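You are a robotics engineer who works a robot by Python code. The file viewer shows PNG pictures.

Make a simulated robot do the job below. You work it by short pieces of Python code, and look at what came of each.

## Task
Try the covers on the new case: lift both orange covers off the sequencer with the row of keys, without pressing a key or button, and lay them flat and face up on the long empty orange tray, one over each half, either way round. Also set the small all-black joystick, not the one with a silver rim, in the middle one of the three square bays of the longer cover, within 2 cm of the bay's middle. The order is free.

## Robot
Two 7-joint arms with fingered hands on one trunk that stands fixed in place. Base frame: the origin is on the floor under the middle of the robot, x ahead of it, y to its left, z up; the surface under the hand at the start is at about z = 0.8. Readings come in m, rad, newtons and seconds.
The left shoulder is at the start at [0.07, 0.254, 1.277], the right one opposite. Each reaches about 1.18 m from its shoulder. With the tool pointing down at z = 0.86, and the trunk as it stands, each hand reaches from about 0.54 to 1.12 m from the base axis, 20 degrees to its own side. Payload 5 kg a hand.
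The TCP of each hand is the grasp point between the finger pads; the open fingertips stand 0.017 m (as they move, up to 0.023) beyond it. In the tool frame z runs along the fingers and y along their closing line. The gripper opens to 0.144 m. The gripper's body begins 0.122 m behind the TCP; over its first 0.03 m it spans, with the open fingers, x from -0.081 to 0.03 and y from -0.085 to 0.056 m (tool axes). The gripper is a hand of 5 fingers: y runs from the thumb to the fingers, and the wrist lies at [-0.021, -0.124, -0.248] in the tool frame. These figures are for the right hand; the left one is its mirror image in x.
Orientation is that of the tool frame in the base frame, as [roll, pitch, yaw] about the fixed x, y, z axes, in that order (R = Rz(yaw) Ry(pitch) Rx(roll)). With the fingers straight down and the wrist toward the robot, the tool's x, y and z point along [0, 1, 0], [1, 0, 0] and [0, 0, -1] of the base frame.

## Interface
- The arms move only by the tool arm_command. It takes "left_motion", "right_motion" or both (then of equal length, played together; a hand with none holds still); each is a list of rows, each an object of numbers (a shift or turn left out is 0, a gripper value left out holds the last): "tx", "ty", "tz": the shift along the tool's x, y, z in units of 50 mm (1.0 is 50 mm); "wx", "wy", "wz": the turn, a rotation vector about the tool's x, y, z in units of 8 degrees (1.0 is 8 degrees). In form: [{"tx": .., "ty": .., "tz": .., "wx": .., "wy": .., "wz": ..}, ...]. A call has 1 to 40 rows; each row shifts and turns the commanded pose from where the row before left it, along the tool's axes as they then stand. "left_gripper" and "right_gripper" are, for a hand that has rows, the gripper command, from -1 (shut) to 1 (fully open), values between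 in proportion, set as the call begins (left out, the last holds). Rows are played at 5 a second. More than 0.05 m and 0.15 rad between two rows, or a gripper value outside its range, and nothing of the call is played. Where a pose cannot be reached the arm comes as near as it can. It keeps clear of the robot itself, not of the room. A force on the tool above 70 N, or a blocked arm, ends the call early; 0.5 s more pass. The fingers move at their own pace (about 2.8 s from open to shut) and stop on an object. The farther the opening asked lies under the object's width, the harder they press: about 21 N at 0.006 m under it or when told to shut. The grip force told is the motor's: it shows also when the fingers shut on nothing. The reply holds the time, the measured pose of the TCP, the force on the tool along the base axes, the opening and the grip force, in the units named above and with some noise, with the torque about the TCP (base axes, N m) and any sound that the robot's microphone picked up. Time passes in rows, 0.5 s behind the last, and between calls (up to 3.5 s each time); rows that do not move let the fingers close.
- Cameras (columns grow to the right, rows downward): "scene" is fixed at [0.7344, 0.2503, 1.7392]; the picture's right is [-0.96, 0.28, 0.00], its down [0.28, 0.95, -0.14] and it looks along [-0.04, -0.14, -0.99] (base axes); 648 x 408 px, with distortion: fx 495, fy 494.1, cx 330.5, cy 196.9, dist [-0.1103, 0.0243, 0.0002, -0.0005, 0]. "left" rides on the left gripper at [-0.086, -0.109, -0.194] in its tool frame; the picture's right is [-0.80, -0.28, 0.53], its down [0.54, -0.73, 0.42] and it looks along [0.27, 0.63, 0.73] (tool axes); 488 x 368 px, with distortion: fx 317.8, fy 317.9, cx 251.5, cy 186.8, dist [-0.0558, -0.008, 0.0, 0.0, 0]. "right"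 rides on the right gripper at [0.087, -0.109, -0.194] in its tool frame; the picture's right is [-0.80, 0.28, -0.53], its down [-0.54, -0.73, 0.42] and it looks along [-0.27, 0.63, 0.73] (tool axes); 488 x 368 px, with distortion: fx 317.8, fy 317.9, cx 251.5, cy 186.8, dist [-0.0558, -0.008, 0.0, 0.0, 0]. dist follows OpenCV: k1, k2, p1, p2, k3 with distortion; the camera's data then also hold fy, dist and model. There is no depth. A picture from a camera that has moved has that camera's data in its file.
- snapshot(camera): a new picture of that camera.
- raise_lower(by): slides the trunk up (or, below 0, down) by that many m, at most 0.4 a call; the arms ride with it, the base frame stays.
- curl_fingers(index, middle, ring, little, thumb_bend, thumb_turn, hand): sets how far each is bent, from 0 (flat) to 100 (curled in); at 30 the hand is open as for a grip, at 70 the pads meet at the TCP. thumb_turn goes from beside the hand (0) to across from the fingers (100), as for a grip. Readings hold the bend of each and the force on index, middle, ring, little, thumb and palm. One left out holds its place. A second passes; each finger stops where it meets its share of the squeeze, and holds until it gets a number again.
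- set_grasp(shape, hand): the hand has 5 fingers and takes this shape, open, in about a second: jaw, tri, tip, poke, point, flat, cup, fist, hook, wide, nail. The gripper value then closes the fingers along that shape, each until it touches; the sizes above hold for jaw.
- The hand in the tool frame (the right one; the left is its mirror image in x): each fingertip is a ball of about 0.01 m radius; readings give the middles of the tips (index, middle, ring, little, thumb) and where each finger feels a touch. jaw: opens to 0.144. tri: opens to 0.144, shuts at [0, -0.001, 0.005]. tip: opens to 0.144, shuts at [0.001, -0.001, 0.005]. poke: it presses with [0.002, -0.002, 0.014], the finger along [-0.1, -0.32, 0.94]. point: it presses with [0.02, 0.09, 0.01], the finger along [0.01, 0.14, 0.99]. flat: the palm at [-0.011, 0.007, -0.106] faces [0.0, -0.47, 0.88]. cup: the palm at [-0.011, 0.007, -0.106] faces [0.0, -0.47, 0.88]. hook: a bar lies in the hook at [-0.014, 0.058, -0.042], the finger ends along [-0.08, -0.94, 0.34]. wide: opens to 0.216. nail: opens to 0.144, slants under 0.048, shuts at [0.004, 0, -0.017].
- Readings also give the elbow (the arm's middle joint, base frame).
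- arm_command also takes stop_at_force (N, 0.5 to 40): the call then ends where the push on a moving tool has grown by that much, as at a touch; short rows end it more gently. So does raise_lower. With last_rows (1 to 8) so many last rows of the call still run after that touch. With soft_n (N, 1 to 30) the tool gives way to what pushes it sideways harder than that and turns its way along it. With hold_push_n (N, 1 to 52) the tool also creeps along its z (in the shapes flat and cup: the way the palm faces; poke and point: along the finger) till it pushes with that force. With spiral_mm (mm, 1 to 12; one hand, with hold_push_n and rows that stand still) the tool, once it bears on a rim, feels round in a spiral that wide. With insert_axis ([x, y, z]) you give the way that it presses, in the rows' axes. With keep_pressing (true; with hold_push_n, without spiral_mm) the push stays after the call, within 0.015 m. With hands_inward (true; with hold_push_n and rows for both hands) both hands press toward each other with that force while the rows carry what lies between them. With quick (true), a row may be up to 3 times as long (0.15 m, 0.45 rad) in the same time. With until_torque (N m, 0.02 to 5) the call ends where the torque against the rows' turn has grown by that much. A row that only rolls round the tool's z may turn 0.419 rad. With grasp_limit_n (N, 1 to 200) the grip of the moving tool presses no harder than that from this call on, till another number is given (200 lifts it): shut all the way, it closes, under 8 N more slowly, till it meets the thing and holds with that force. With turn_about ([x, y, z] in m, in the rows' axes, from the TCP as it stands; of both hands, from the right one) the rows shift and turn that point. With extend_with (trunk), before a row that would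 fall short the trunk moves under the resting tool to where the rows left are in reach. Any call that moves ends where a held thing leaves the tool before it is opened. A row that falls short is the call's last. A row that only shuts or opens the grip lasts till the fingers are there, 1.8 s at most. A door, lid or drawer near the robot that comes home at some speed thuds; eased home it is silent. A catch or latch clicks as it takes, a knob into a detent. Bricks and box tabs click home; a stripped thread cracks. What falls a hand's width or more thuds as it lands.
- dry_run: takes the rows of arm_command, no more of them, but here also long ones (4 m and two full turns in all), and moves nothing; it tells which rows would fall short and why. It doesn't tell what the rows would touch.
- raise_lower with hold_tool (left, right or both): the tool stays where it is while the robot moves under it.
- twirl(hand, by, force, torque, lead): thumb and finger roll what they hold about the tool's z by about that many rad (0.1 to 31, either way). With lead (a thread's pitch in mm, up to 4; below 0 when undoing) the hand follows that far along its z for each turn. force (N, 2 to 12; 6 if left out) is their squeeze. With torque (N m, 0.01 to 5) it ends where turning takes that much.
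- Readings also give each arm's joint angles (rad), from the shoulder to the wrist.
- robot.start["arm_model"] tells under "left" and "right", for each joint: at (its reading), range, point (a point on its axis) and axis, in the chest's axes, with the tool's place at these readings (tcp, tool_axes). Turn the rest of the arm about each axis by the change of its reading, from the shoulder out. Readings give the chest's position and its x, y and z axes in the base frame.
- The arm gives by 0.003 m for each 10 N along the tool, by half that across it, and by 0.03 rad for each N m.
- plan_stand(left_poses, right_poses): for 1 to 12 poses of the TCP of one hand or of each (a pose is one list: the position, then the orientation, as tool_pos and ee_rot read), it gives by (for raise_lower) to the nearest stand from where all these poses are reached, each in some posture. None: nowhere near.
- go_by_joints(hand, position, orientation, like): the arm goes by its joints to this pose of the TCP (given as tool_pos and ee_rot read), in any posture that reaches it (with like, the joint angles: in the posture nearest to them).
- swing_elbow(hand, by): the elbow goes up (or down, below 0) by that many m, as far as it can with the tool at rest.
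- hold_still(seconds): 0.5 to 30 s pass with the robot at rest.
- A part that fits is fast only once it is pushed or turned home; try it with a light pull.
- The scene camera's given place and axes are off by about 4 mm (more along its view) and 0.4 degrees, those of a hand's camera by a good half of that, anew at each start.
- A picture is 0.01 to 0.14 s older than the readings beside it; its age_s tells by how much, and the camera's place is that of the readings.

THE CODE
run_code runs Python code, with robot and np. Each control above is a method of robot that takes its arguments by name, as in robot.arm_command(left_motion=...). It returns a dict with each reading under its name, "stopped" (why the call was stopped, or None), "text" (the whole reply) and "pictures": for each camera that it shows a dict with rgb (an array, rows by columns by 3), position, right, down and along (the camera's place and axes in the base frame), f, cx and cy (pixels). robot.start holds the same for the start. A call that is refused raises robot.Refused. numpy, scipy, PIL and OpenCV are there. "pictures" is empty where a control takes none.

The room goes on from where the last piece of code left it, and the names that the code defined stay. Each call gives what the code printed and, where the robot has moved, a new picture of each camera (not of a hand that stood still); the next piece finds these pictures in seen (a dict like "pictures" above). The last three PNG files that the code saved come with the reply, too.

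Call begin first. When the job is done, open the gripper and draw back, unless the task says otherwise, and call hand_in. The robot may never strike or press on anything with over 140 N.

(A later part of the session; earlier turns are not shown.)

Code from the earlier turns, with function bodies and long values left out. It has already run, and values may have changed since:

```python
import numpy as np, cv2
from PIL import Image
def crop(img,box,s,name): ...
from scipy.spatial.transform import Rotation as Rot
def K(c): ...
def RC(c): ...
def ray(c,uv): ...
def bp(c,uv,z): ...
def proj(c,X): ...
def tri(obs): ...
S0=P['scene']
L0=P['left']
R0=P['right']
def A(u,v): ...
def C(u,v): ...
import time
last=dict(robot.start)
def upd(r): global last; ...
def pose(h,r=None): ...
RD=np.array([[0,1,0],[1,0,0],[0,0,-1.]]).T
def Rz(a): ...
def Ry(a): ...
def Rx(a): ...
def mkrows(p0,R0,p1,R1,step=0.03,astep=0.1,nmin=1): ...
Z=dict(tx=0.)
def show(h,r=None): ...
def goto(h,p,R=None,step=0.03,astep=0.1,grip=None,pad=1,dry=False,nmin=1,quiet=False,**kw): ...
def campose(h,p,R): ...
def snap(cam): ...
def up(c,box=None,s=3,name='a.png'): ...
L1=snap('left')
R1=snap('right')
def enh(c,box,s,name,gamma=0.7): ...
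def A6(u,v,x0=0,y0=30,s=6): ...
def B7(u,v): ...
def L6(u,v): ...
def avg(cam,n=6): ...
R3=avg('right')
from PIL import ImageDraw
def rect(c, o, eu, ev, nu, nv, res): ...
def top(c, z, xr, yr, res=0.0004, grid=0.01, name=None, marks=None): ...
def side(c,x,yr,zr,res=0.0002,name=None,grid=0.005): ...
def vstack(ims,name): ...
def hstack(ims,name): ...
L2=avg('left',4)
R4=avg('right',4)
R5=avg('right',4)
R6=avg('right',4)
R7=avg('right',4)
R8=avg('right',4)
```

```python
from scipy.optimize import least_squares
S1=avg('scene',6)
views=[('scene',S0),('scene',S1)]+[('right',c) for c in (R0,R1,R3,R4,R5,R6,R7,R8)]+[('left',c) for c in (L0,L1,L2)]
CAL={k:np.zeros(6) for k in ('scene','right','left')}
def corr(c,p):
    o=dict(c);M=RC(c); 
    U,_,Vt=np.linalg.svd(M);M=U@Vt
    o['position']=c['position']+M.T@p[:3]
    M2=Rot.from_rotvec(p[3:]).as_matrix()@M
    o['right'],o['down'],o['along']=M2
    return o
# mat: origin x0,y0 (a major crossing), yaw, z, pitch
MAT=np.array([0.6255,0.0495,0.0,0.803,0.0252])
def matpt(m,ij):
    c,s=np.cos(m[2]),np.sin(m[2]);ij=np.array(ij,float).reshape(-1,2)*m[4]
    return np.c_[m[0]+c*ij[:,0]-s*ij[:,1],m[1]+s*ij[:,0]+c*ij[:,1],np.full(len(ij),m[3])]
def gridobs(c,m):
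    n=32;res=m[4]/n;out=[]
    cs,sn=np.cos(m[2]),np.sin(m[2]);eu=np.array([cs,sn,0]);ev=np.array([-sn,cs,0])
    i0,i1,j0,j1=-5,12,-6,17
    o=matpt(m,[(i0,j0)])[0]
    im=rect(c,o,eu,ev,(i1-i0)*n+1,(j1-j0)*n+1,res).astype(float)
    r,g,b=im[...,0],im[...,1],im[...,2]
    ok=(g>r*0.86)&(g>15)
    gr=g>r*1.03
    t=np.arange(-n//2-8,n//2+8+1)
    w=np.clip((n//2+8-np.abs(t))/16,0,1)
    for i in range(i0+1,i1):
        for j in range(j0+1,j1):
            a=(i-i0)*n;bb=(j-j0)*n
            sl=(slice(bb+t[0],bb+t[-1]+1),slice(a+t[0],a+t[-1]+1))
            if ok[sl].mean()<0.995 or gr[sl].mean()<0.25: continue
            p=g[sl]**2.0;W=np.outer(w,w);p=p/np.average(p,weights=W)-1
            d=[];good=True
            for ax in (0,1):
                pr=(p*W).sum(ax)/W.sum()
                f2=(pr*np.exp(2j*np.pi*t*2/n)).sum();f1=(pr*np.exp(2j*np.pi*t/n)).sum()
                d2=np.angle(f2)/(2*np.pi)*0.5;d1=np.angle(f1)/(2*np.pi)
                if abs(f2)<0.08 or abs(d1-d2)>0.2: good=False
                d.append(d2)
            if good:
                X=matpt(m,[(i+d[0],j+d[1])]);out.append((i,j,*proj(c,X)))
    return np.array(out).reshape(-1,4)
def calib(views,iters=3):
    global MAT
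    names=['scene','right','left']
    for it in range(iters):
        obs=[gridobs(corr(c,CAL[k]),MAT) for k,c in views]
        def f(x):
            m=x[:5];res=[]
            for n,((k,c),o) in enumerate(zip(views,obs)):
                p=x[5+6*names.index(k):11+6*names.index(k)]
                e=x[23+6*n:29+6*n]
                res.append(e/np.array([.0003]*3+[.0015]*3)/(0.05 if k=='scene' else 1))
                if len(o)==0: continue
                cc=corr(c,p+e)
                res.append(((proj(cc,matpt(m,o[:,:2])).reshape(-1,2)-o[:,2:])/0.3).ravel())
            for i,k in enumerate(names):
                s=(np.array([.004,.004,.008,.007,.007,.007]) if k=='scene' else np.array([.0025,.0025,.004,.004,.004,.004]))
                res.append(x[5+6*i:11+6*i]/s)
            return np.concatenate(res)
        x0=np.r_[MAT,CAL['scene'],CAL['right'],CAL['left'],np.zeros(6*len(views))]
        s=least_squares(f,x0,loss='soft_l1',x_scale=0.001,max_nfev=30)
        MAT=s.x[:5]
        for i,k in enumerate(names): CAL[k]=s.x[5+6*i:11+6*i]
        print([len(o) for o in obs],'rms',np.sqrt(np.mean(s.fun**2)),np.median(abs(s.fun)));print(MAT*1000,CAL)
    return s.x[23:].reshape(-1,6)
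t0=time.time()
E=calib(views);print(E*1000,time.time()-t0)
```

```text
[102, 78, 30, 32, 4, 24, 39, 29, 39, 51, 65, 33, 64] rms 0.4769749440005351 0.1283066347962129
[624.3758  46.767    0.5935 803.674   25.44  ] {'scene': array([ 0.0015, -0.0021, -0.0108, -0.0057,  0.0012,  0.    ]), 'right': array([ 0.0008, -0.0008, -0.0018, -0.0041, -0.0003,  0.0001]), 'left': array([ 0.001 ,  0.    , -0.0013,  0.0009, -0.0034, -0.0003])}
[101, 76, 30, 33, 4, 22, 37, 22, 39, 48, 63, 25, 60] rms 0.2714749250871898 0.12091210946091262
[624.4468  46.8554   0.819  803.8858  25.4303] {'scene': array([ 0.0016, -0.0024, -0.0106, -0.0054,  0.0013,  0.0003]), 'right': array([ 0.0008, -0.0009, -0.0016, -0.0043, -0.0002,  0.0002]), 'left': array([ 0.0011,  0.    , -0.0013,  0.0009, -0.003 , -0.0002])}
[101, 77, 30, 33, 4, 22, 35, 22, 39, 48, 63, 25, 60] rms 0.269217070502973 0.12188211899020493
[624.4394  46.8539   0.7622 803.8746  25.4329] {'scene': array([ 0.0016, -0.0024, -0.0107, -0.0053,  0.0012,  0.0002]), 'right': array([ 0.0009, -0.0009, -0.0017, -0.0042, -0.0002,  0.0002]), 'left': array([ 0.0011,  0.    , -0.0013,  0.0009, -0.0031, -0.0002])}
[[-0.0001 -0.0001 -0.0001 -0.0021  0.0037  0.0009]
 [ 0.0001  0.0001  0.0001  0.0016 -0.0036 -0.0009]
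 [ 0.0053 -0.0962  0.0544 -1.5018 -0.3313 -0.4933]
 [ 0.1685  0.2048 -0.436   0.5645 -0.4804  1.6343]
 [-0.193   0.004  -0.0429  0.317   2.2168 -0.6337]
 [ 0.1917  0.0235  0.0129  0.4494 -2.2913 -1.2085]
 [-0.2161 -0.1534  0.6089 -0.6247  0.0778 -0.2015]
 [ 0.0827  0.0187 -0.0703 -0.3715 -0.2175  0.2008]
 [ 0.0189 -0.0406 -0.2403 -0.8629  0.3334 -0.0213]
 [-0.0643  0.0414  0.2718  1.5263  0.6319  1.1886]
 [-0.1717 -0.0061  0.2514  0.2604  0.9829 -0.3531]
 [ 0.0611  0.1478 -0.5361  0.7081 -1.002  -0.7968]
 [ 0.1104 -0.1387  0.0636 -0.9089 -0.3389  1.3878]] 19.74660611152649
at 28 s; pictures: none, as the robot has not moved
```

```python
V={}
for n,(k,c),e in zip(['S0','S1','R0','R1','R3','R4','R5','R6','R7','R8','L0','L1','L2'],views,E): V[n]=corr(c,CAL[k]+e)
def cal(cam,n=4): return corr(avg(cam,n),CAL[cam])
def R84(u,v): return A6(u,v,0,0,4)
s0,r1,l1,r8=V['S0'],V['R1'],V['L1'],V['R8']
print('bay3',tri([(s0,B7(388,638)),(r1,A6(485,498)),(l1,L6(944,296)),(r8,R84(236,850))]))
print('bay2',tri([(s0,B7(336,457)),(r1,A6(764,680)),(l1,L6(1234,106)),(r8,R84(115,1077))]))
print('bay1',tri([(s0,B7(284,274)),(r1,A6(1029,852))]))
print('screw',tri([(s0,B7(630,667)),(r1,A6(68,649)),(l1,L6(1047,640)),(r8,R84(6,641))]))
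print('screw',tri([(s0,B7(327,750)),(r1,A6(440,327)),(l1,L6(727,298)),(r8,R84(394,798))]))
print('screw',tri([(s0,B7(183,178)),(r1,A6(1232,875))]))
print('red',tri([(s0,B7(459,860)),(r1,A6(125,258)),(l1,L6(610,512)),(r8,R84(353,620))]))
print('knob',tri([(s0,B7(411,804)),(r1,A6(268,264)),(l1,L6(667,388)),(r8,R84(360,678))]))
ims=[top(V[k],0.8235,(0.64,0.775),(0.02,0.37),0.00025) for k in ('R4','R6','R7')]
vstack(ims,'a.png')
ims=[top(V[k],0.817,(0.83,0.96),(0.02,0.37),0.00025) for k in ('S0','R4','R6')]
vstack(ims,'b.png')
vstack([side(V['R3'],0.661,(0.02,0.16),(0.795,0.84),0.00012),side(V['R4'],0.661,(0.02,0.36),(0.795,0.85),0.00025),side(V['R5'],0.661,(0.14,0.36),(0.795,0.85),0.00016)],'c.png')
```

```text
bay3 (array([0.7231, 0.1764, 0.8268]), [array([0.1, 0. ]), array([-0. ,  0.1]), array([ 0.1, -0.1]), array([0.3, 0. ])])
bay2 (array([0.7231, 0.1253, 0.8267]), [array([ 0. , -0.1]), array([-0.1, -0. ]), array([0.1, 0. ]), array([ 0.3, -0.1])])
bay1 (array([0.7229, 0.0735, 0.8268]), [array([0., 0.]), array([0.1, 0. ])])
screw (array([0.6632, 0.2014, 0.826 ]), [array([ 0. , -0.2]), array([-0.3, -0.1]), array([-0.2,  0. ]), array([0.2, 0.2])])
screw (array([0.7469, 0.2008, 0.8272]), [array([0.1, 0.2]), array([0.3, 0.1]), array([ 0.1, -0.1]), array([-0., -0.])])
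screw (array([0.7421, 0.0406, 0.8281]), [array([0. , 0.1]), array([0.2, 0.1])])
red (array([0.7214, 0.2383, 0.8299]), [array([ 0.1, -0. ]), array([-0. ,  0.3]), array([-0.1, -0.2]), array([ 0.2, -0. ])])
knob (array([0.7296, 0.2204, 0.8382]), [array([-0.1, -0.2]), array([-0. ,  0.1]), array([-0. ,  0.2]), array([ 0.4, -0.3])])
at 28 s; pictures: a.png, b.png, c.png
```

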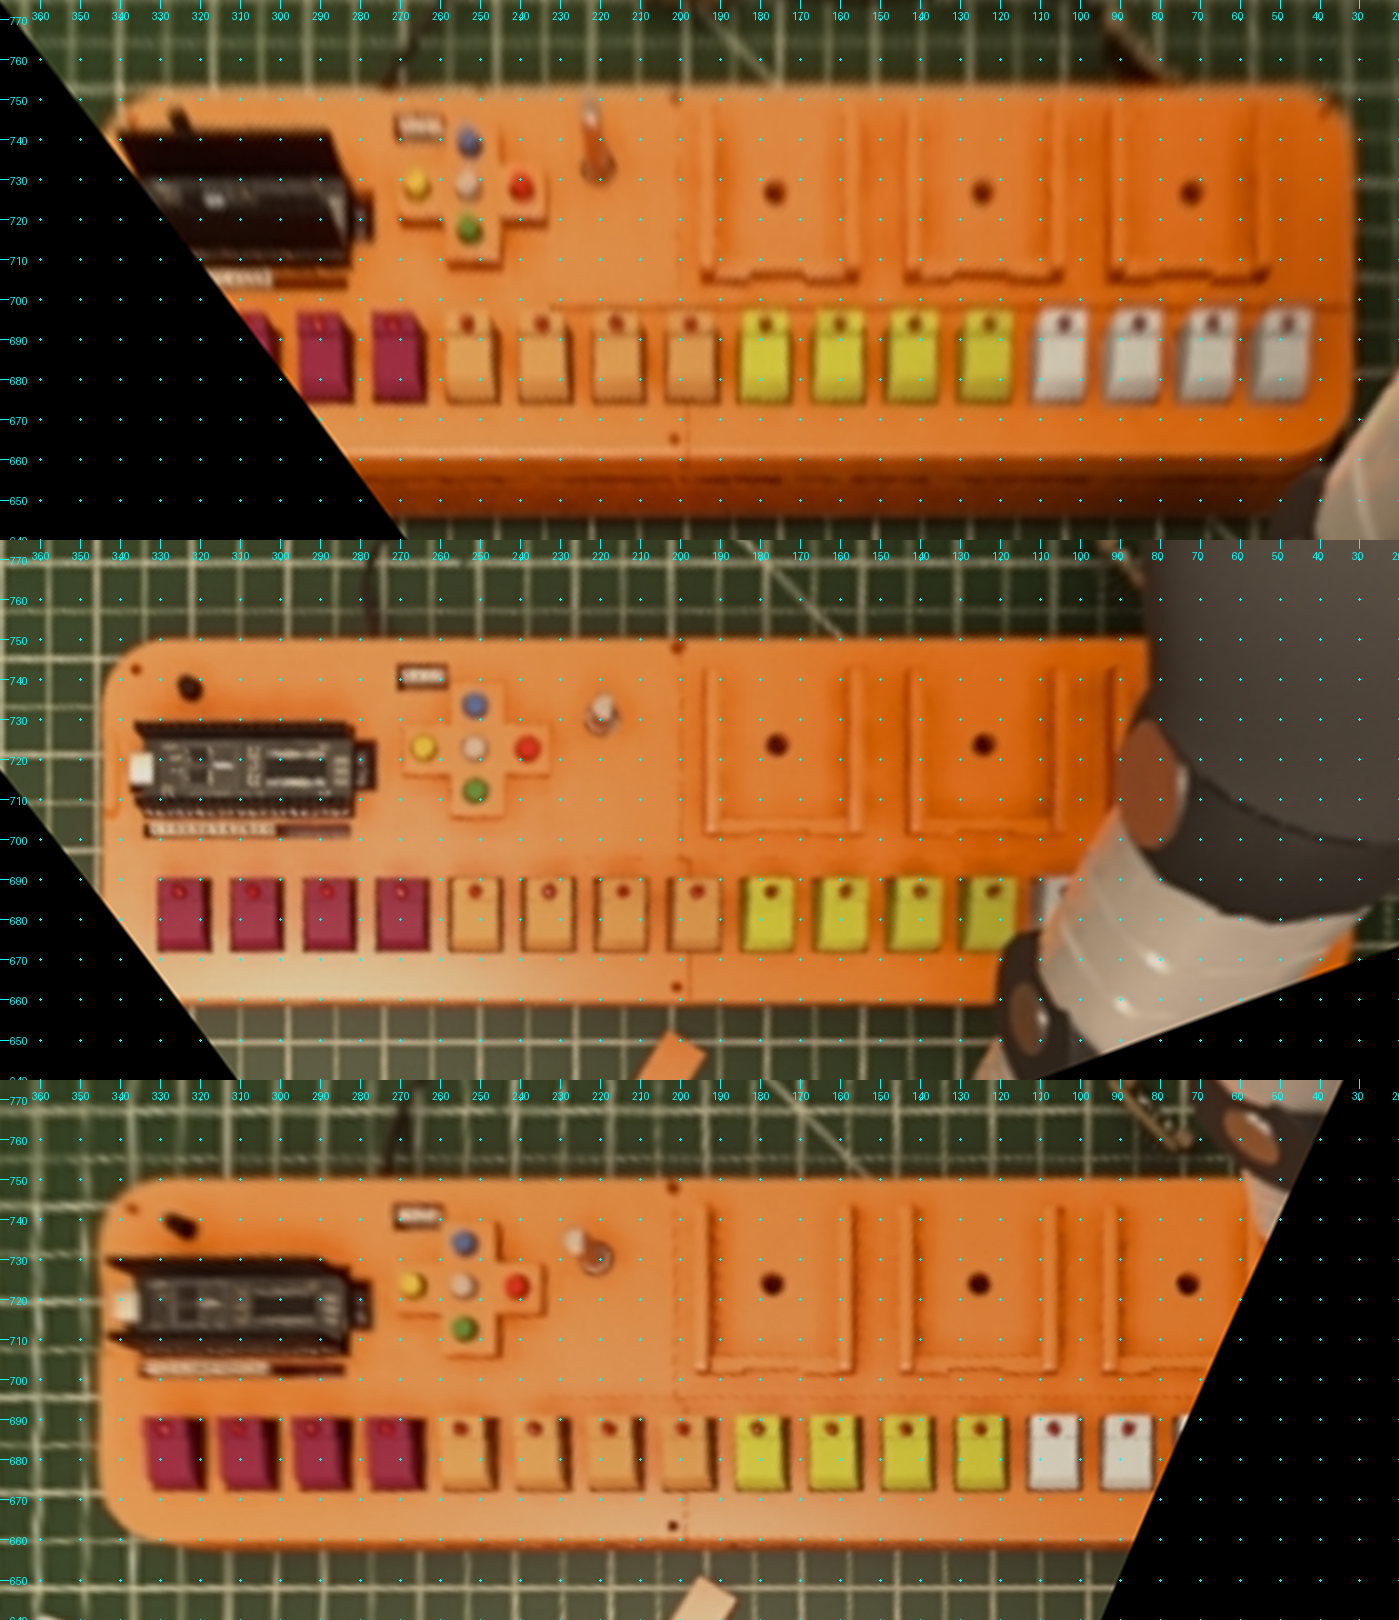

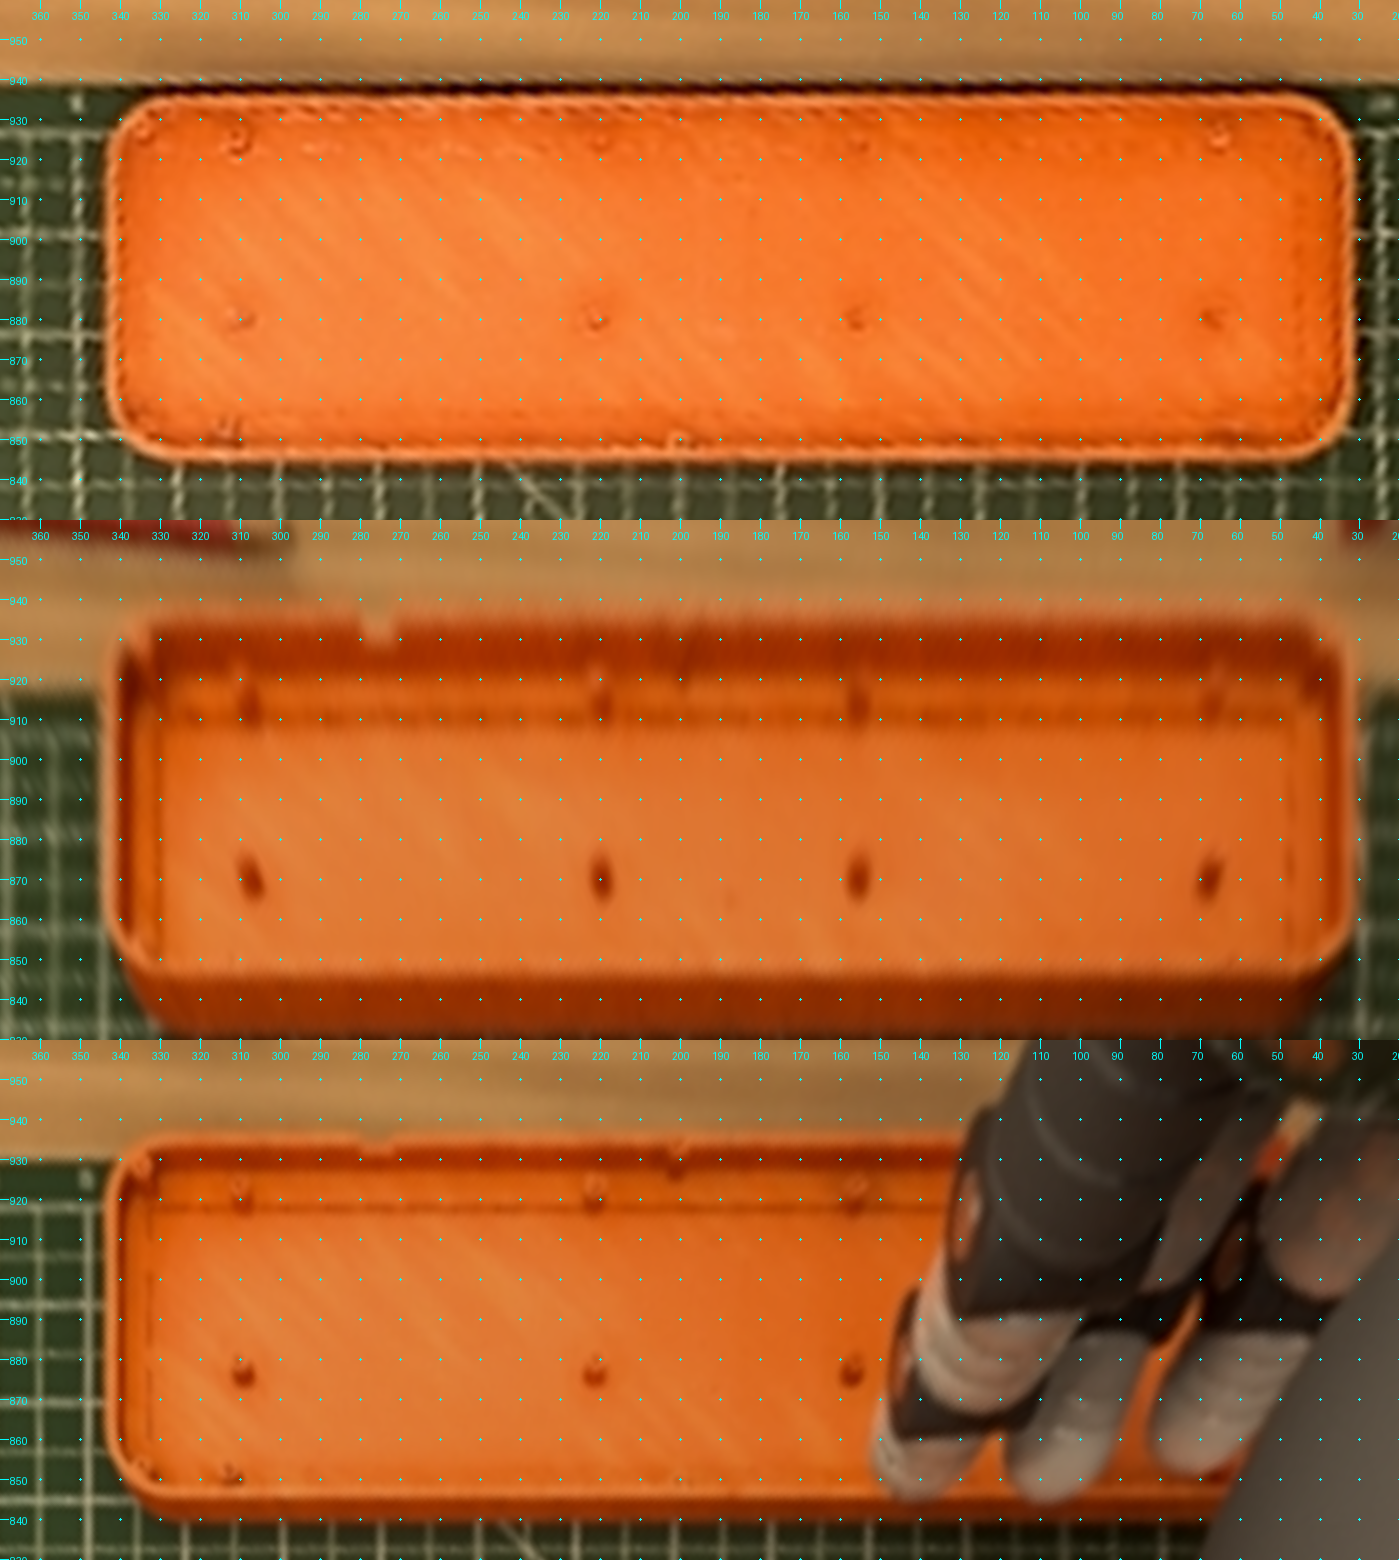

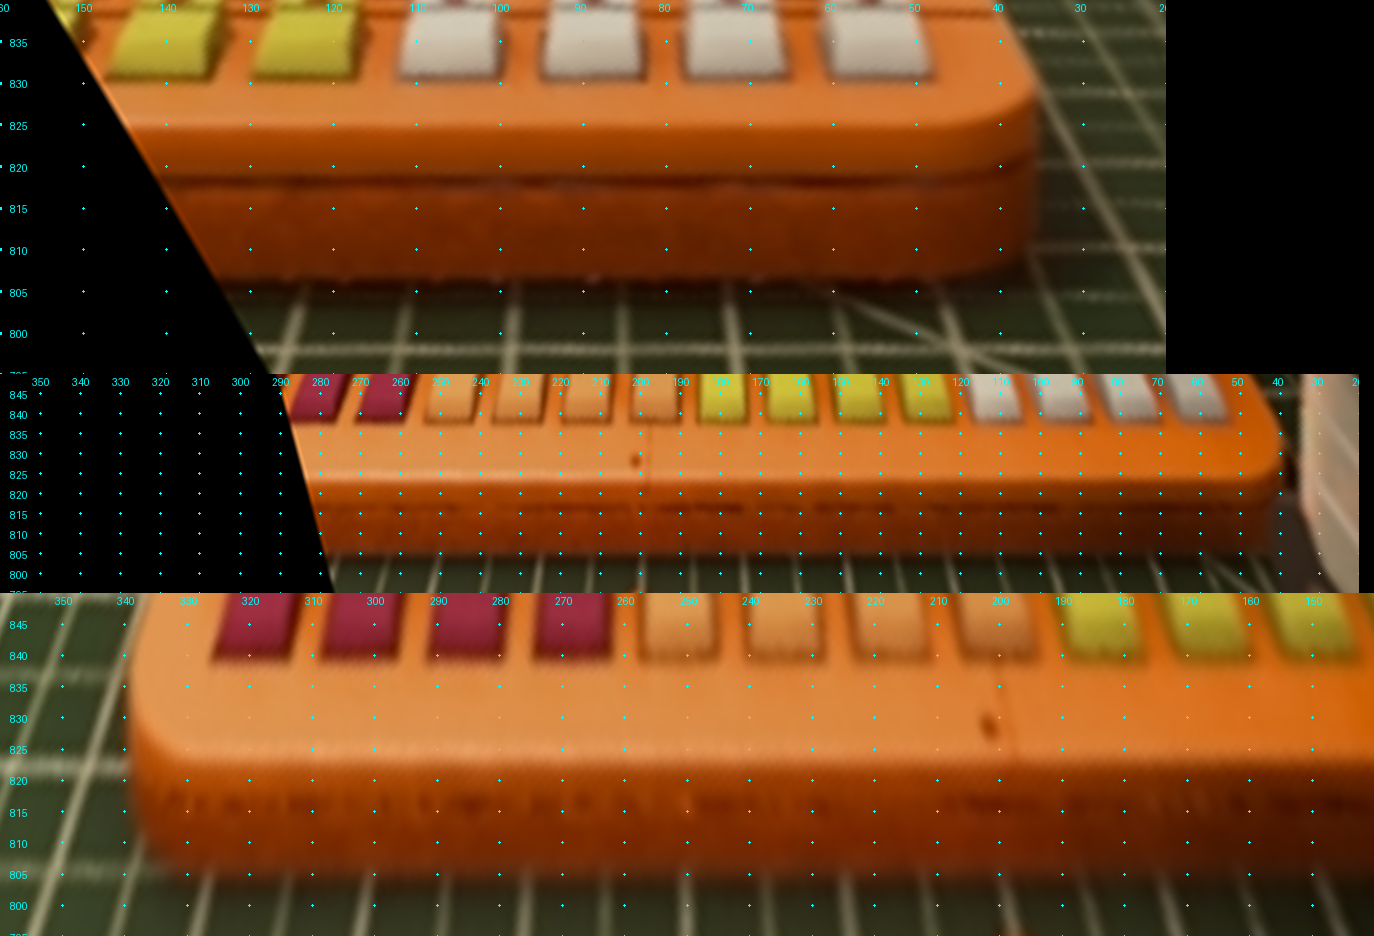

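```python
def edge(c,z,axis,val,span,sgn,hw=0.005):
    # silhouette edge orange->other at axis=val, averaged along span; sgn=+1: outside is at larger coordinate
    res=0.0001;n=int(2*hw/res);m=int((span[1]-span[0])/0.0001)
    if axis==0: im=rect(c,[val-hw,span[0],z],[1,0,0],[0,1,0],n,m,res)
    else: im=rect(c,[span[0],val-hw,z],[0,1,0],[1,0,0],n,m,res)
    im=im.astype(float)
    if (im.sum(2)==0).any(): return np.nan
    p=(im[...,0]).mean(0)
    g=-sgn*np.gradient(cv2.GaussianBlur(p[None],(0,0),3)[0])
    k=np.argmax(g[5:-5])+5
    return val-hw+k*res
def rim(c,z,axis,val,span,hw=0.005):
    res=0.0001;n=int(2*hw/res);m=int((span[1]-span[0])/0.0001)
    if axis==0: im=rect(c,[val-hw,span[0],z],[1,0,0],[0,1,0],n,m,res)
    else: im=rect(c,[span[0],val-hw,z],[0,1,0],[1,0,0],n,m,res)
    return im.astype(float).mean(0)
for k in V:
    c=V[k]
    print(k,c['position'],'seq near',np.round([edge(c,0.826,0,0.6585,s,-1)*1000 for s in [(0.06,0.1),(0.13,0.17),(0.28,0.32)]],1),
      'far',np.round([edge(c,0.827,0,0.749,s,1)*1000 for s in [(0.06,0.1),(0.13,0.17),(0.28,0.32)]],1),
      'ends',np.round([edge(c,0.8265,1,0.0325,(0.68,0.73),-1)*1000,edge(c,0.8265,1,0.3435,(0.68,0.70),1)*1000],1))
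for k in V:
    c=V[k]
    print(k,'tray near',np.round([edge(c,0.8175,0,0.845,s,-1)*1000 for s in [(0.06,0.1),(0.13,0.17),(0.28,0.32)]],1),
      'far',np.round([edge(c,0.8175,0,0.936,s,1)*1000 for s in [(0.06,0.1),(0.13,0.17),(0.29,0.32)]],1),
      'ends',np.round([edge(c,0.8175,1,0.0315,(0.865,0.915),-1)*1000,edge(c,0.8175,1,0.3435,(0.865,0.915),1)*1000],1))
vstack([top(V[k],0.8175,(0.83,0.96),(0.02,0.37),0.00025) for k in ('R7','R8','R1')],'a.png')
```

```text
S0 [0.7327 0.2499 1.7501] seq near [659.3 659.4 659.6] far [749.7 749.6 749.3] ends [ 33.3 343.7]
S1 [0.7327 0.2499 1.7501] seq near [659.3 659.4 659.6] far [749.6 749.5 749.3] ends [ 33.3 343.7]
R0 [0.7231 0.0058 1.283 ] seq near [nan nan nan] far [nan nan nan] ends [nan nan]
R1 [0.5294 0.0855 1.1036] seq near [659.2 659.1   nan] far [749. 749.  nan] ends [33. nan]
R3 [0.4055 0.0867 0.927 ] seq near [658.  nan  nan] far [749.8 749.6   nan] ends [33.2  nan]
R4 [0.4358 0.1853 1.0808] seq near [658.9 658.7   nan] far [749.3 749.7 749.3] ends [33.4  nan]
R5 [0.4515 0.2565 1.0959] seq near [659.  658.8 658.6] far [744.5 748.1 747.7] ends [ 28.6 345.4]
R6 [0.646 0.246 1.14 ] seq near [  nan 659.1 659. ] far [749.5 749.4 749.3] ends [30. nan]
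R7 [0.6217 0.1042 1.1249] seq near [  nan 659.5 657.7] far [749.1 749.1 749. ] ends [ nan 343.]
R8 [0.7536 0.0651 1.116 ] seq near [  nan   nan 659.5] far [  nan 749.9 749.7] ends [  nan 343.8]
L0 [0.5165 0.3548 1.2647] seq near [  nan   nan 658.2] far [  nan   nan 748.7] ends [  nan 344.7]
L1 [0.53   0.2729 1.1055] seq near [  nan   nan 658.5] far [  nan 748.9 748.6] ends [  nan 343.8]
L2 [0.5115 0.3705 1.1933] seq near [  nan   nan 658.3] far [  nan   nan 749.4] ends [  nan 344.8]
S0 tray near [844.9 844.9 844.9] far [936.4 936.3 936.4] ends [ 31.6 343.6]
S1 tray near [843.9 845.  844.9] far [936.  935.9 936.3] ends [ 31.5 343.6]
R0 tray near [845.4   nan   nan] far [936.8 936.7   nan] ends [31.4  nan]
R1 tray near [845.5 845.5   nan] far [937.9 937.8   nan] ends [31.4  nan]
R3 tray near [845.1 845.3   nan] far [940.4 940.3   nan] ends [32.1  nan]
R4 tray near [845.6 845.5 845.4] far [940.1 940.1 938.7] ends [ 28.8 344.8]
R5 tray near [848.5 845.2 845.2] far [940.1 938.7 939. ] ends [ 33.3 343.9]
R6 tray near [845.4 845.3 845.4] far [940.2 936.9 936.6] ends [ 32.7 343.8]
R7 tray near [845.9 845.4 845.3] far [934.4 937.3 937. ] ends [ 27.9 344.3]
R8 tray near [  nan 845.7 845.3] far [  nan 931.7 937.3] ends [  nan 344.5]
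L0 tray near [  nan 844.6 844.7] far [937.6 938.2 938.1] ends [  nan 344.2]
L1 tray near [  nan 845.1 845. ] far [  nan 938.1 939.7] ends [  nan 344.2]
L2 tray near [  nan 845.3 845.1] far [  nan 938.9 938.4] ends [  nan 344.2]
at 28 s; pictures: a.png
```

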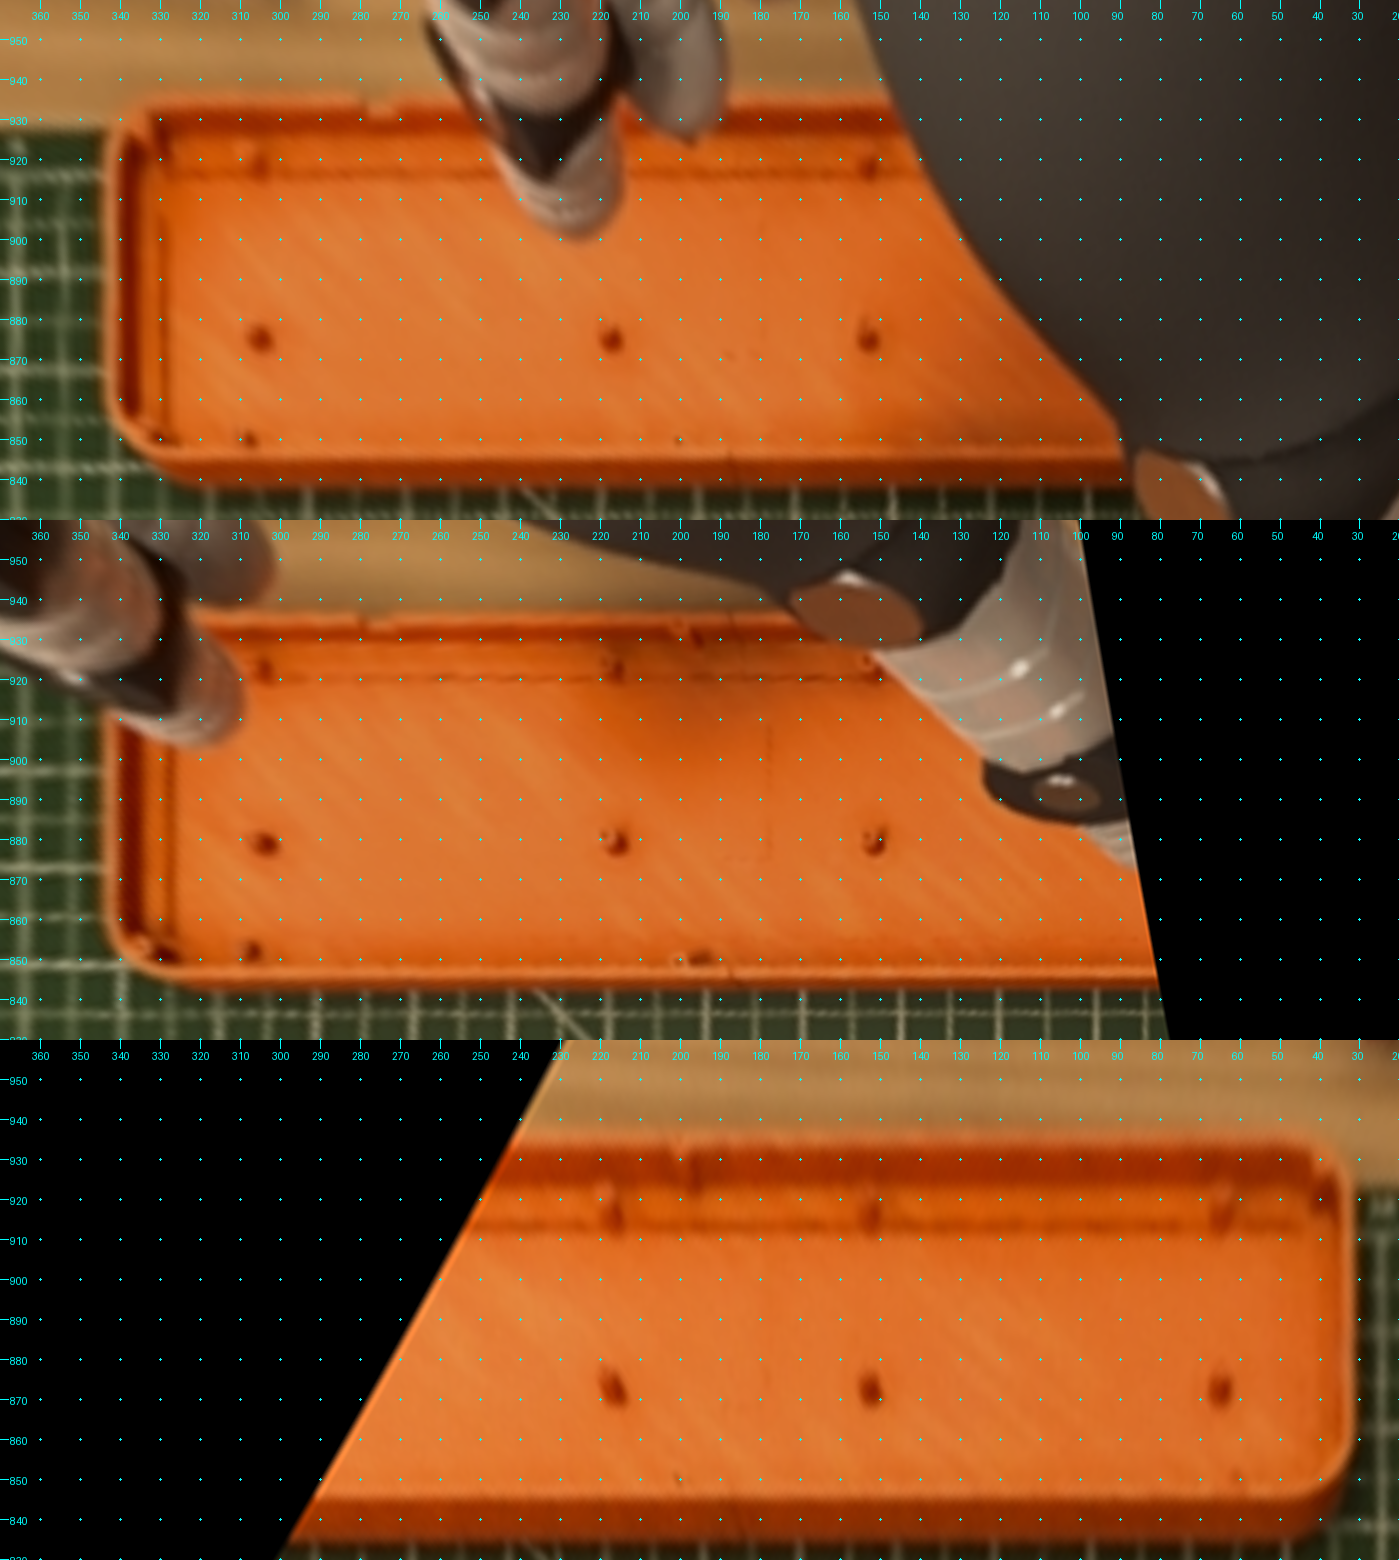

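```python
goto('right',[0.704,0.125,0.92],RD,pad=2)
r=upd(robot.set_grasp(shape='tri',hand='right'))
def tips(h,r=None):
    r=r or last
    p,R=pose(h,r); return p+np.array(r[h+'_fingertips'])@R.T
def grip(h,g,n=5,**kw):
    r=upd(robot.arm_command(**{h+'_motion':[Z]*n,h+'_gripper':g},**kw)); return r
print(np.array(r['right_fingertips']),r['right_opening'])
for g in (0.5,0.35,0.25,0.15):
    r=grip('right',g,4); print(g,r['right_opening'],r['right_bend']); print(np.array(r['right_fingertips']))
r=grip('right',0.5,4)
vstack([top(V[k],0.81,(0.74,0.83),(0.05,0.23),0.00015) for k in ('R8','S0')],'a.png')
```

```text
right pos [0.7041 0.1254 0.9203] rot [3.14  0.008 1.568] F [0.4, 0.1, -0.4] T [-0.03, 0.0, -0.01] open 0.1438 gf 0.1 ff [0.1, 0.1, 0.0, 0.0, 0.0, 0.1] stop None t 31.9
[[ 0.0114  0.0803  0.0048]
 [-0.0127  0.0824  0.0064]
 [-0.0359 -0.0098 -0.0718]
 [-0.0518 -0.0119 -0.0805]
 [-0.0001 -0.0842  0.0025]] 0.1422
0.5 0.1103 [40.0, 40.0, 95.0, 96.0, 39.0, 99.0]
[[ 0.0117  0.0636  0.0062]
 [-0.0131  0.0638  0.0064]
 [-0.0351 -0.0103 -0.0785]
 [-0.0509 -0.0119 -0.0889]
 [-0.0004 -0.0657  0.0055]]
0.35 0.099 [43.0, 43.0, 95.0, 96.0, 42.0, 99.0]
[[ 0.0124  0.0577  0.0063]
 [-0.0129  0.0578  0.006 ]
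 [-0.0343 -0.0093 -0.0778]
 [-0.0522 -0.0117 -0.0864]
 [-0.0005 -0.0619  0.0048]]
0.25 0.0914 [45.0, 45.0, 95.0, 96.0, 44.0, 99.0]
[[ 0.0118  0.0548  0.0059]
 [-0.0125  0.0549  0.0063]
 [-0.0343 -0.0093 -0.0778]
 [-0.0509 -0.0116 -0.0871]
 [-0.0002 -0.056   0.0044]]
0.15 0.0827 [47.0, 47.0, 95.0, 96.0, 47.0, 100.0]
[[ 0.0125  0.0503  0.0072]
 [-0.0123  0.0512  0.0059]
 [-0.0343 -0.0093 -0.0778]
 [-0.0519 -0.0112 -0.087 ]
 [-0.0004 -0.0529  0.0043]]
at 40 s; pictures: scene, right, a.png
```

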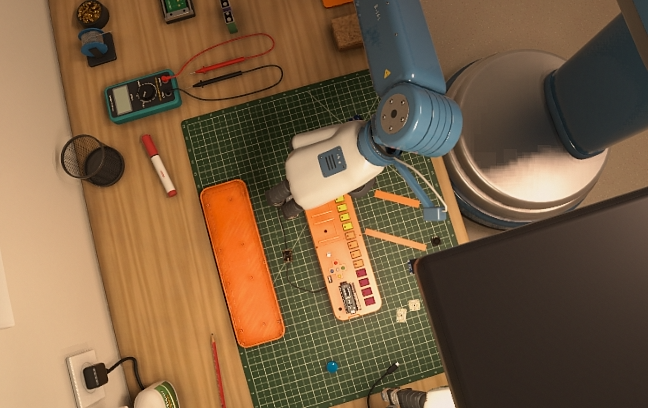

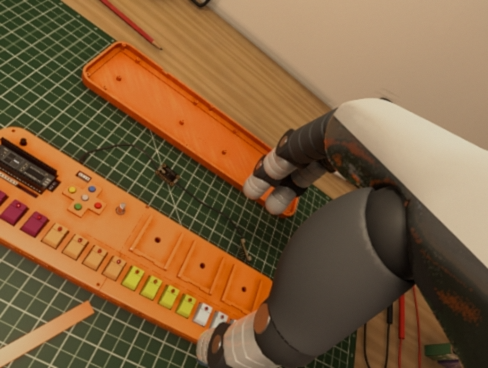

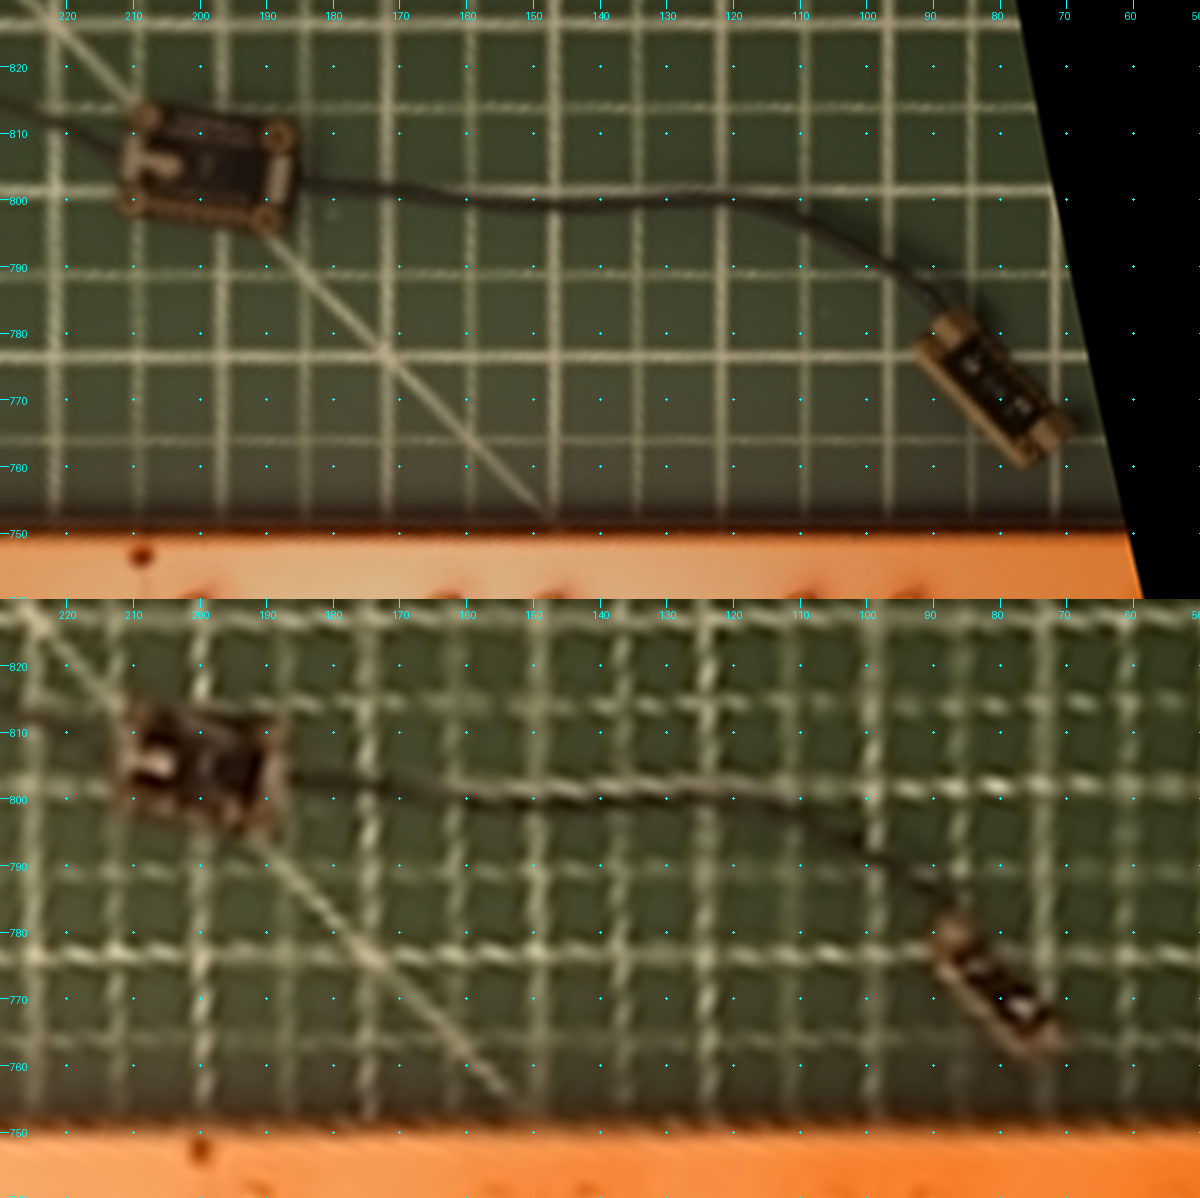

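```python
RG=Ry(-0.6)@RD
print(RG@np.array([0,0.0548,0.006]),RG@np.array([0,-0.056,0.0044]))
def settle(h,p,R,n=3,tol=0.0004,atol=0.003,**kw):
    for i in range(n):
        p0,R0=pose(h)
        if np.linalg.norm(p0-p)<tol and np.linalg.norm(Rot.from_matrix(R0.T@R).as_rotvec())<atol: break
        goto(h,p,R,step=0.005,pad=3,quiet=True,**kw)
    show(h)
goto('right',[0.78,-0.03,0.90],RG,pad=1)
goto('right',[0.78,-0.03,0.83],RG,step=0.015,pad=3)
print(tips('right'))
for i in range(14):
    p,R=pose('right')
    r=upd(robot.arm_command(right_motion=[dict(tz=0.02),Z,Z],stop_at_force=4))
    print(np.array(r['right_tool_pos']),r['right_ee_rot'],tips('right')[[0,1,4],2],r['right_finger forces'],r.get('right_mean force'),r['stopped'])
    if max(r['right_finger forces'])>0.7 or r['stopped']: break
print(r['text'])
```

```text
[ 0.0549  0.     -0.0054] [-0.056  0.    -0.005]
right pos [ 0.7805 -0.0295  0.9009] rot [ 3.134 -0.001  1.574] F [-0.1, -0.2, 0.3] T [0.01, -0.01, 0.0] open 0.1088 gf 0.1 ff [0.0, 0.0, 0.1, 0.1, 0.0, 0.0] stop None t 42.4
right pos [ 0.7801 -0.0296  0.8282] rot [ 3.134 -0.001  1.574] F [0.1, -0.6, -0.8] T [0.01, 0.04, -0.01] open 0.1088 gf 0.1 ff [0.0, 0.0, 0.0, 0.0, 0.0, 0.0] stop None t 44.0
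[[ 0.8434 -0.0173  0.8228]
 [ 0.8444 -0.0415  0.8226]
 [ 0.7703 -0.064   0.9059]
 [ 0.7684 -0.0816  0.9151]
 [ 0.716  -0.0294  0.8237]]
[ 0.7808 -0.0295  0.8271] [3.134, -0.001, 1.574] [0.8217 0.8215 0.8226] [0.0, 0.0, 0.1, 0.0, 0.0, 0.1] [0.04, 0.31, -0.6] None
[ 0.7808 -0.0294  0.8271] [3.134, -0.001, 1.574] [0.8217 0.8215 0.8226] [0.0, 0.1, 0.0, 0.1, 0.1, 0.0] [0.09, -0.47, -0.04] None
[ 0.7816 -0.0305  0.8264] [3.134, -0.001, 1.574] [0.821  0.8208 0.8219] [0.0, 0.0, 0.0, 0.0, 0.1, 0.1] [0.08, 0.16, 0.24] None
[ 0.7801 -0.0282  0.8245] [3.134, -0.001, 1.574] [0.8191 0.8189 0.82  ] [0.0, 0.0, 0.1, 0.0, 0.0, 0.0] [0.21, -0.22, 0.12] None
[ 0.7796 -0.0286  0.8239] [3.134, -0.001, 1.574] [0.8185 0.8183 0.8194] [0.0, 0.0, 0.0, 0.1, 0.1, 0.0] [0.04, -0.22, 0.14] None
[ 0.7799 -0.0293  0.823 ] [3.134, -0.001, 1.574] [0.8176 0.8174 0.8185] [0.0, 0.0, 0.0, 0.0, 0.0, 0.0] [-0.15, -0.11, -0.2] None
[ 0.7784 -0.0289  0.8216] [3.134, -0.001, 1.574] [0.8162 0.816  0.8171] [0.0, 0.1, 0.0, 0.0, 0.0, 0.0] [0.33, -0.01, -0.29] None
[ 0.7802 -0.0289  0.8204] [3.134, -0.001, 1.574] [0.815  0.8148 0.8159] [0.0, 0.0, 0.0, 0.0, 0.1, 0.0] [0.13, 0.23, 0.21] None
[ 0.7815 -0.0296  0.8199] [3.132, 0.001, 1.574] [0.8146 0.8151 0.8153] [0.1, 0.0, 0.0, 0.0, 1.1, 0.0] [0.19, 0.21, 1.44] None
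clock: 51.5
left_tool_pos: [0.6213, 0.4585, 1.0]
left_ee_rot: [3.139, -0.004, 1.568]
left_force: [-0.3, 0.5, -0.8]
left_mean force: [0.14, 0.04, 0.12]
left_ft_torque: [0.02, 0.0, 0.0]
left_opening: 0.1436
left_gripper_force: 0.2
left_shape: jaw
left_bend: [30.0, 30.0, 30.0, 30.0, 30.0, 97.0]
left_finger forces: [0.1, 0.0, 0.1, 0.0, 0.1, 0.0]
left_fingertips: [[-0.0089, 0.0817, 0.0051], [0.0161, 0.0817, 0.0062], [0.0392, 0.0825, -0.0002], [0.0607, 0.0807, -0.0267], [0.0, -0.0836, 0.0033]]
left_joint angles: [0.197, 1.018, 0.061, 2.189, 0.908, -1.527, 0.482]
left_elbow: [0.1531, 0.6541, 1.0421]
right_tool_pos: [0.7815, -0.0296, 0.8199]
right_ee_rot: [3.132, 0.001, 1.574]
right_force: [-0.3, 0.6, 1.0]
right_mean force: [0.19, 0.21, 1.44]
right_ft_torque: [0.01, 0.07, 0.0]
right_opening: 0.1089
right_gripper_force: 0.1
right_shape: tri
right_bend: [40.0, 40.0, 95.0, 96.0, 39.0, 99.0]
right_finger forces: [0.1, 0.0, 0.0, 0.0, 1.1, 0.0]
right_fingertips: [[0.0121, 0.0633, 0.0059], [-0.012, 0.0642, 0.0054], [-0.0343, -0.0093, -0.0778], [-0.0519, -0.0112, -0.087], [0.0004, -0.0641, 0.004]]
right_touch: [-, -, -, -, [0.0053, -0.073, 0.0157]]
right_joint angles: [0.977, 0.456, -1.239, 1.702, 0.456, -1.386, 1.152]
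right_elbow: [0.4362, -0.4306, 1.043]
right joints allow a turn about the tool's z of: [2.094, -3.665]
trunk travel left (down, up): [-0.375, 0.565]
chest position: [0.0066, 0.0024, 1.2778]
chest axes: [[1.0, 0.0, -0.0049], [0.0, 1.0, -0.0017], [0.0049, 0.0017, 1.0]]
at 52 s; pictures: scene, right
```

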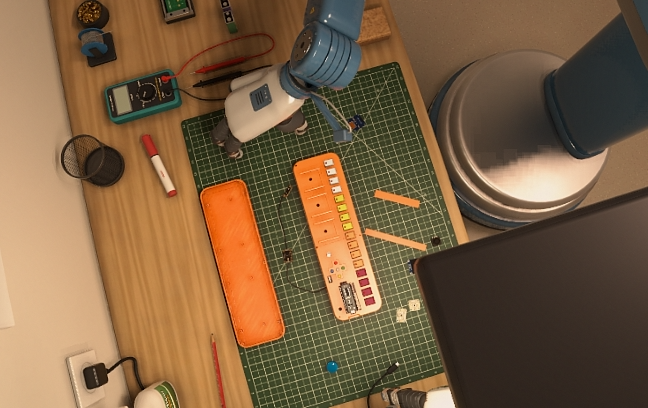

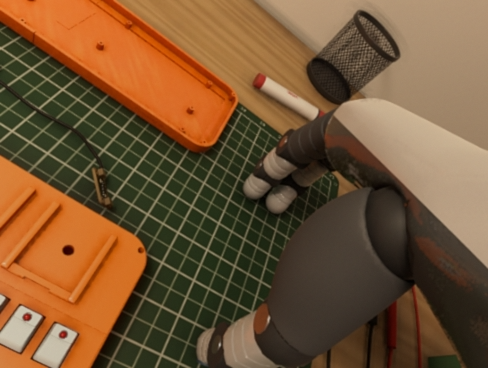

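```python
goto('right',[0.78,-0.03,0.88],RG,pad=0,quiet=True)
goto('right',[0.705,0.124,0.88],RG,pad=1)
goto('right',[0.705,0.124,0.85],RG,step=0.01,pad=3)
print(tips('right')[[0,1,4]])
goto('right',[0.705,0.124,0.829],RG,step=0.005,pad=3,stop_at_force=3)
settle('right',np.array([0.705,0.124,0.829]),RG,tol=0.0007)
print(tips('right')[[0,1,4]])
G1=cal('right'); up(G1,(60,130,330,368),5,'a.png')
```

```text
right pos [0.7037 0.1224 0.8794] rot [3.128 0.001 1.571] F [-0.5, 0.5, -0.9] T [0.0, 0.0, 0.03] open 0.1092 gf 0.0 ff [0.1, 0.2, 0.1, 0.0, 0.0, 0.0] stop None t 54.3
right pos [0.7046 0.1245 0.8493] rot [3.13  0.001 1.571] F [-0.5, -0.3, 0.2] T [0.01, 0.0, 0.0] open 0.1092 gf 0.1 ff [0.0, 0.0, 0.0, 0.1, 0.1, 0.0] stop None t 55.6
[[0.768  0.1366 0.8441]
 [0.7696 0.1125 0.8436]
 [0.6406 0.1249 0.8446]]
right pos [0.7047 0.1246 0.8298] rot [3.13  0.001 1.571] F [-0.5, 0.5, -0.4] T [-0.02, -0.02, -0.02] open 0.1092 gf 0.0 ff [0.0, 0.0, 0.0, 0.0, 0.0, 0.1] stop None t 57.4
right pos [0.7057 0.1241 0.829 ] rot [3.131 0.002 1.572] F [0.6, 0.5, -0.3] T [0.01, -0.01, 0.02] open 0.1092 gf 0.1 ff [0.0, 0.1, 0.0, 0.0, 0.1, 0.0] stop None t 60.1
[[0.769  0.1363 0.8237]
 [0.7707 0.1122 0.8232]
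 [0.6416 0.1244 0.8243]]
at 60 s; pictures: scene, right, a.png
```

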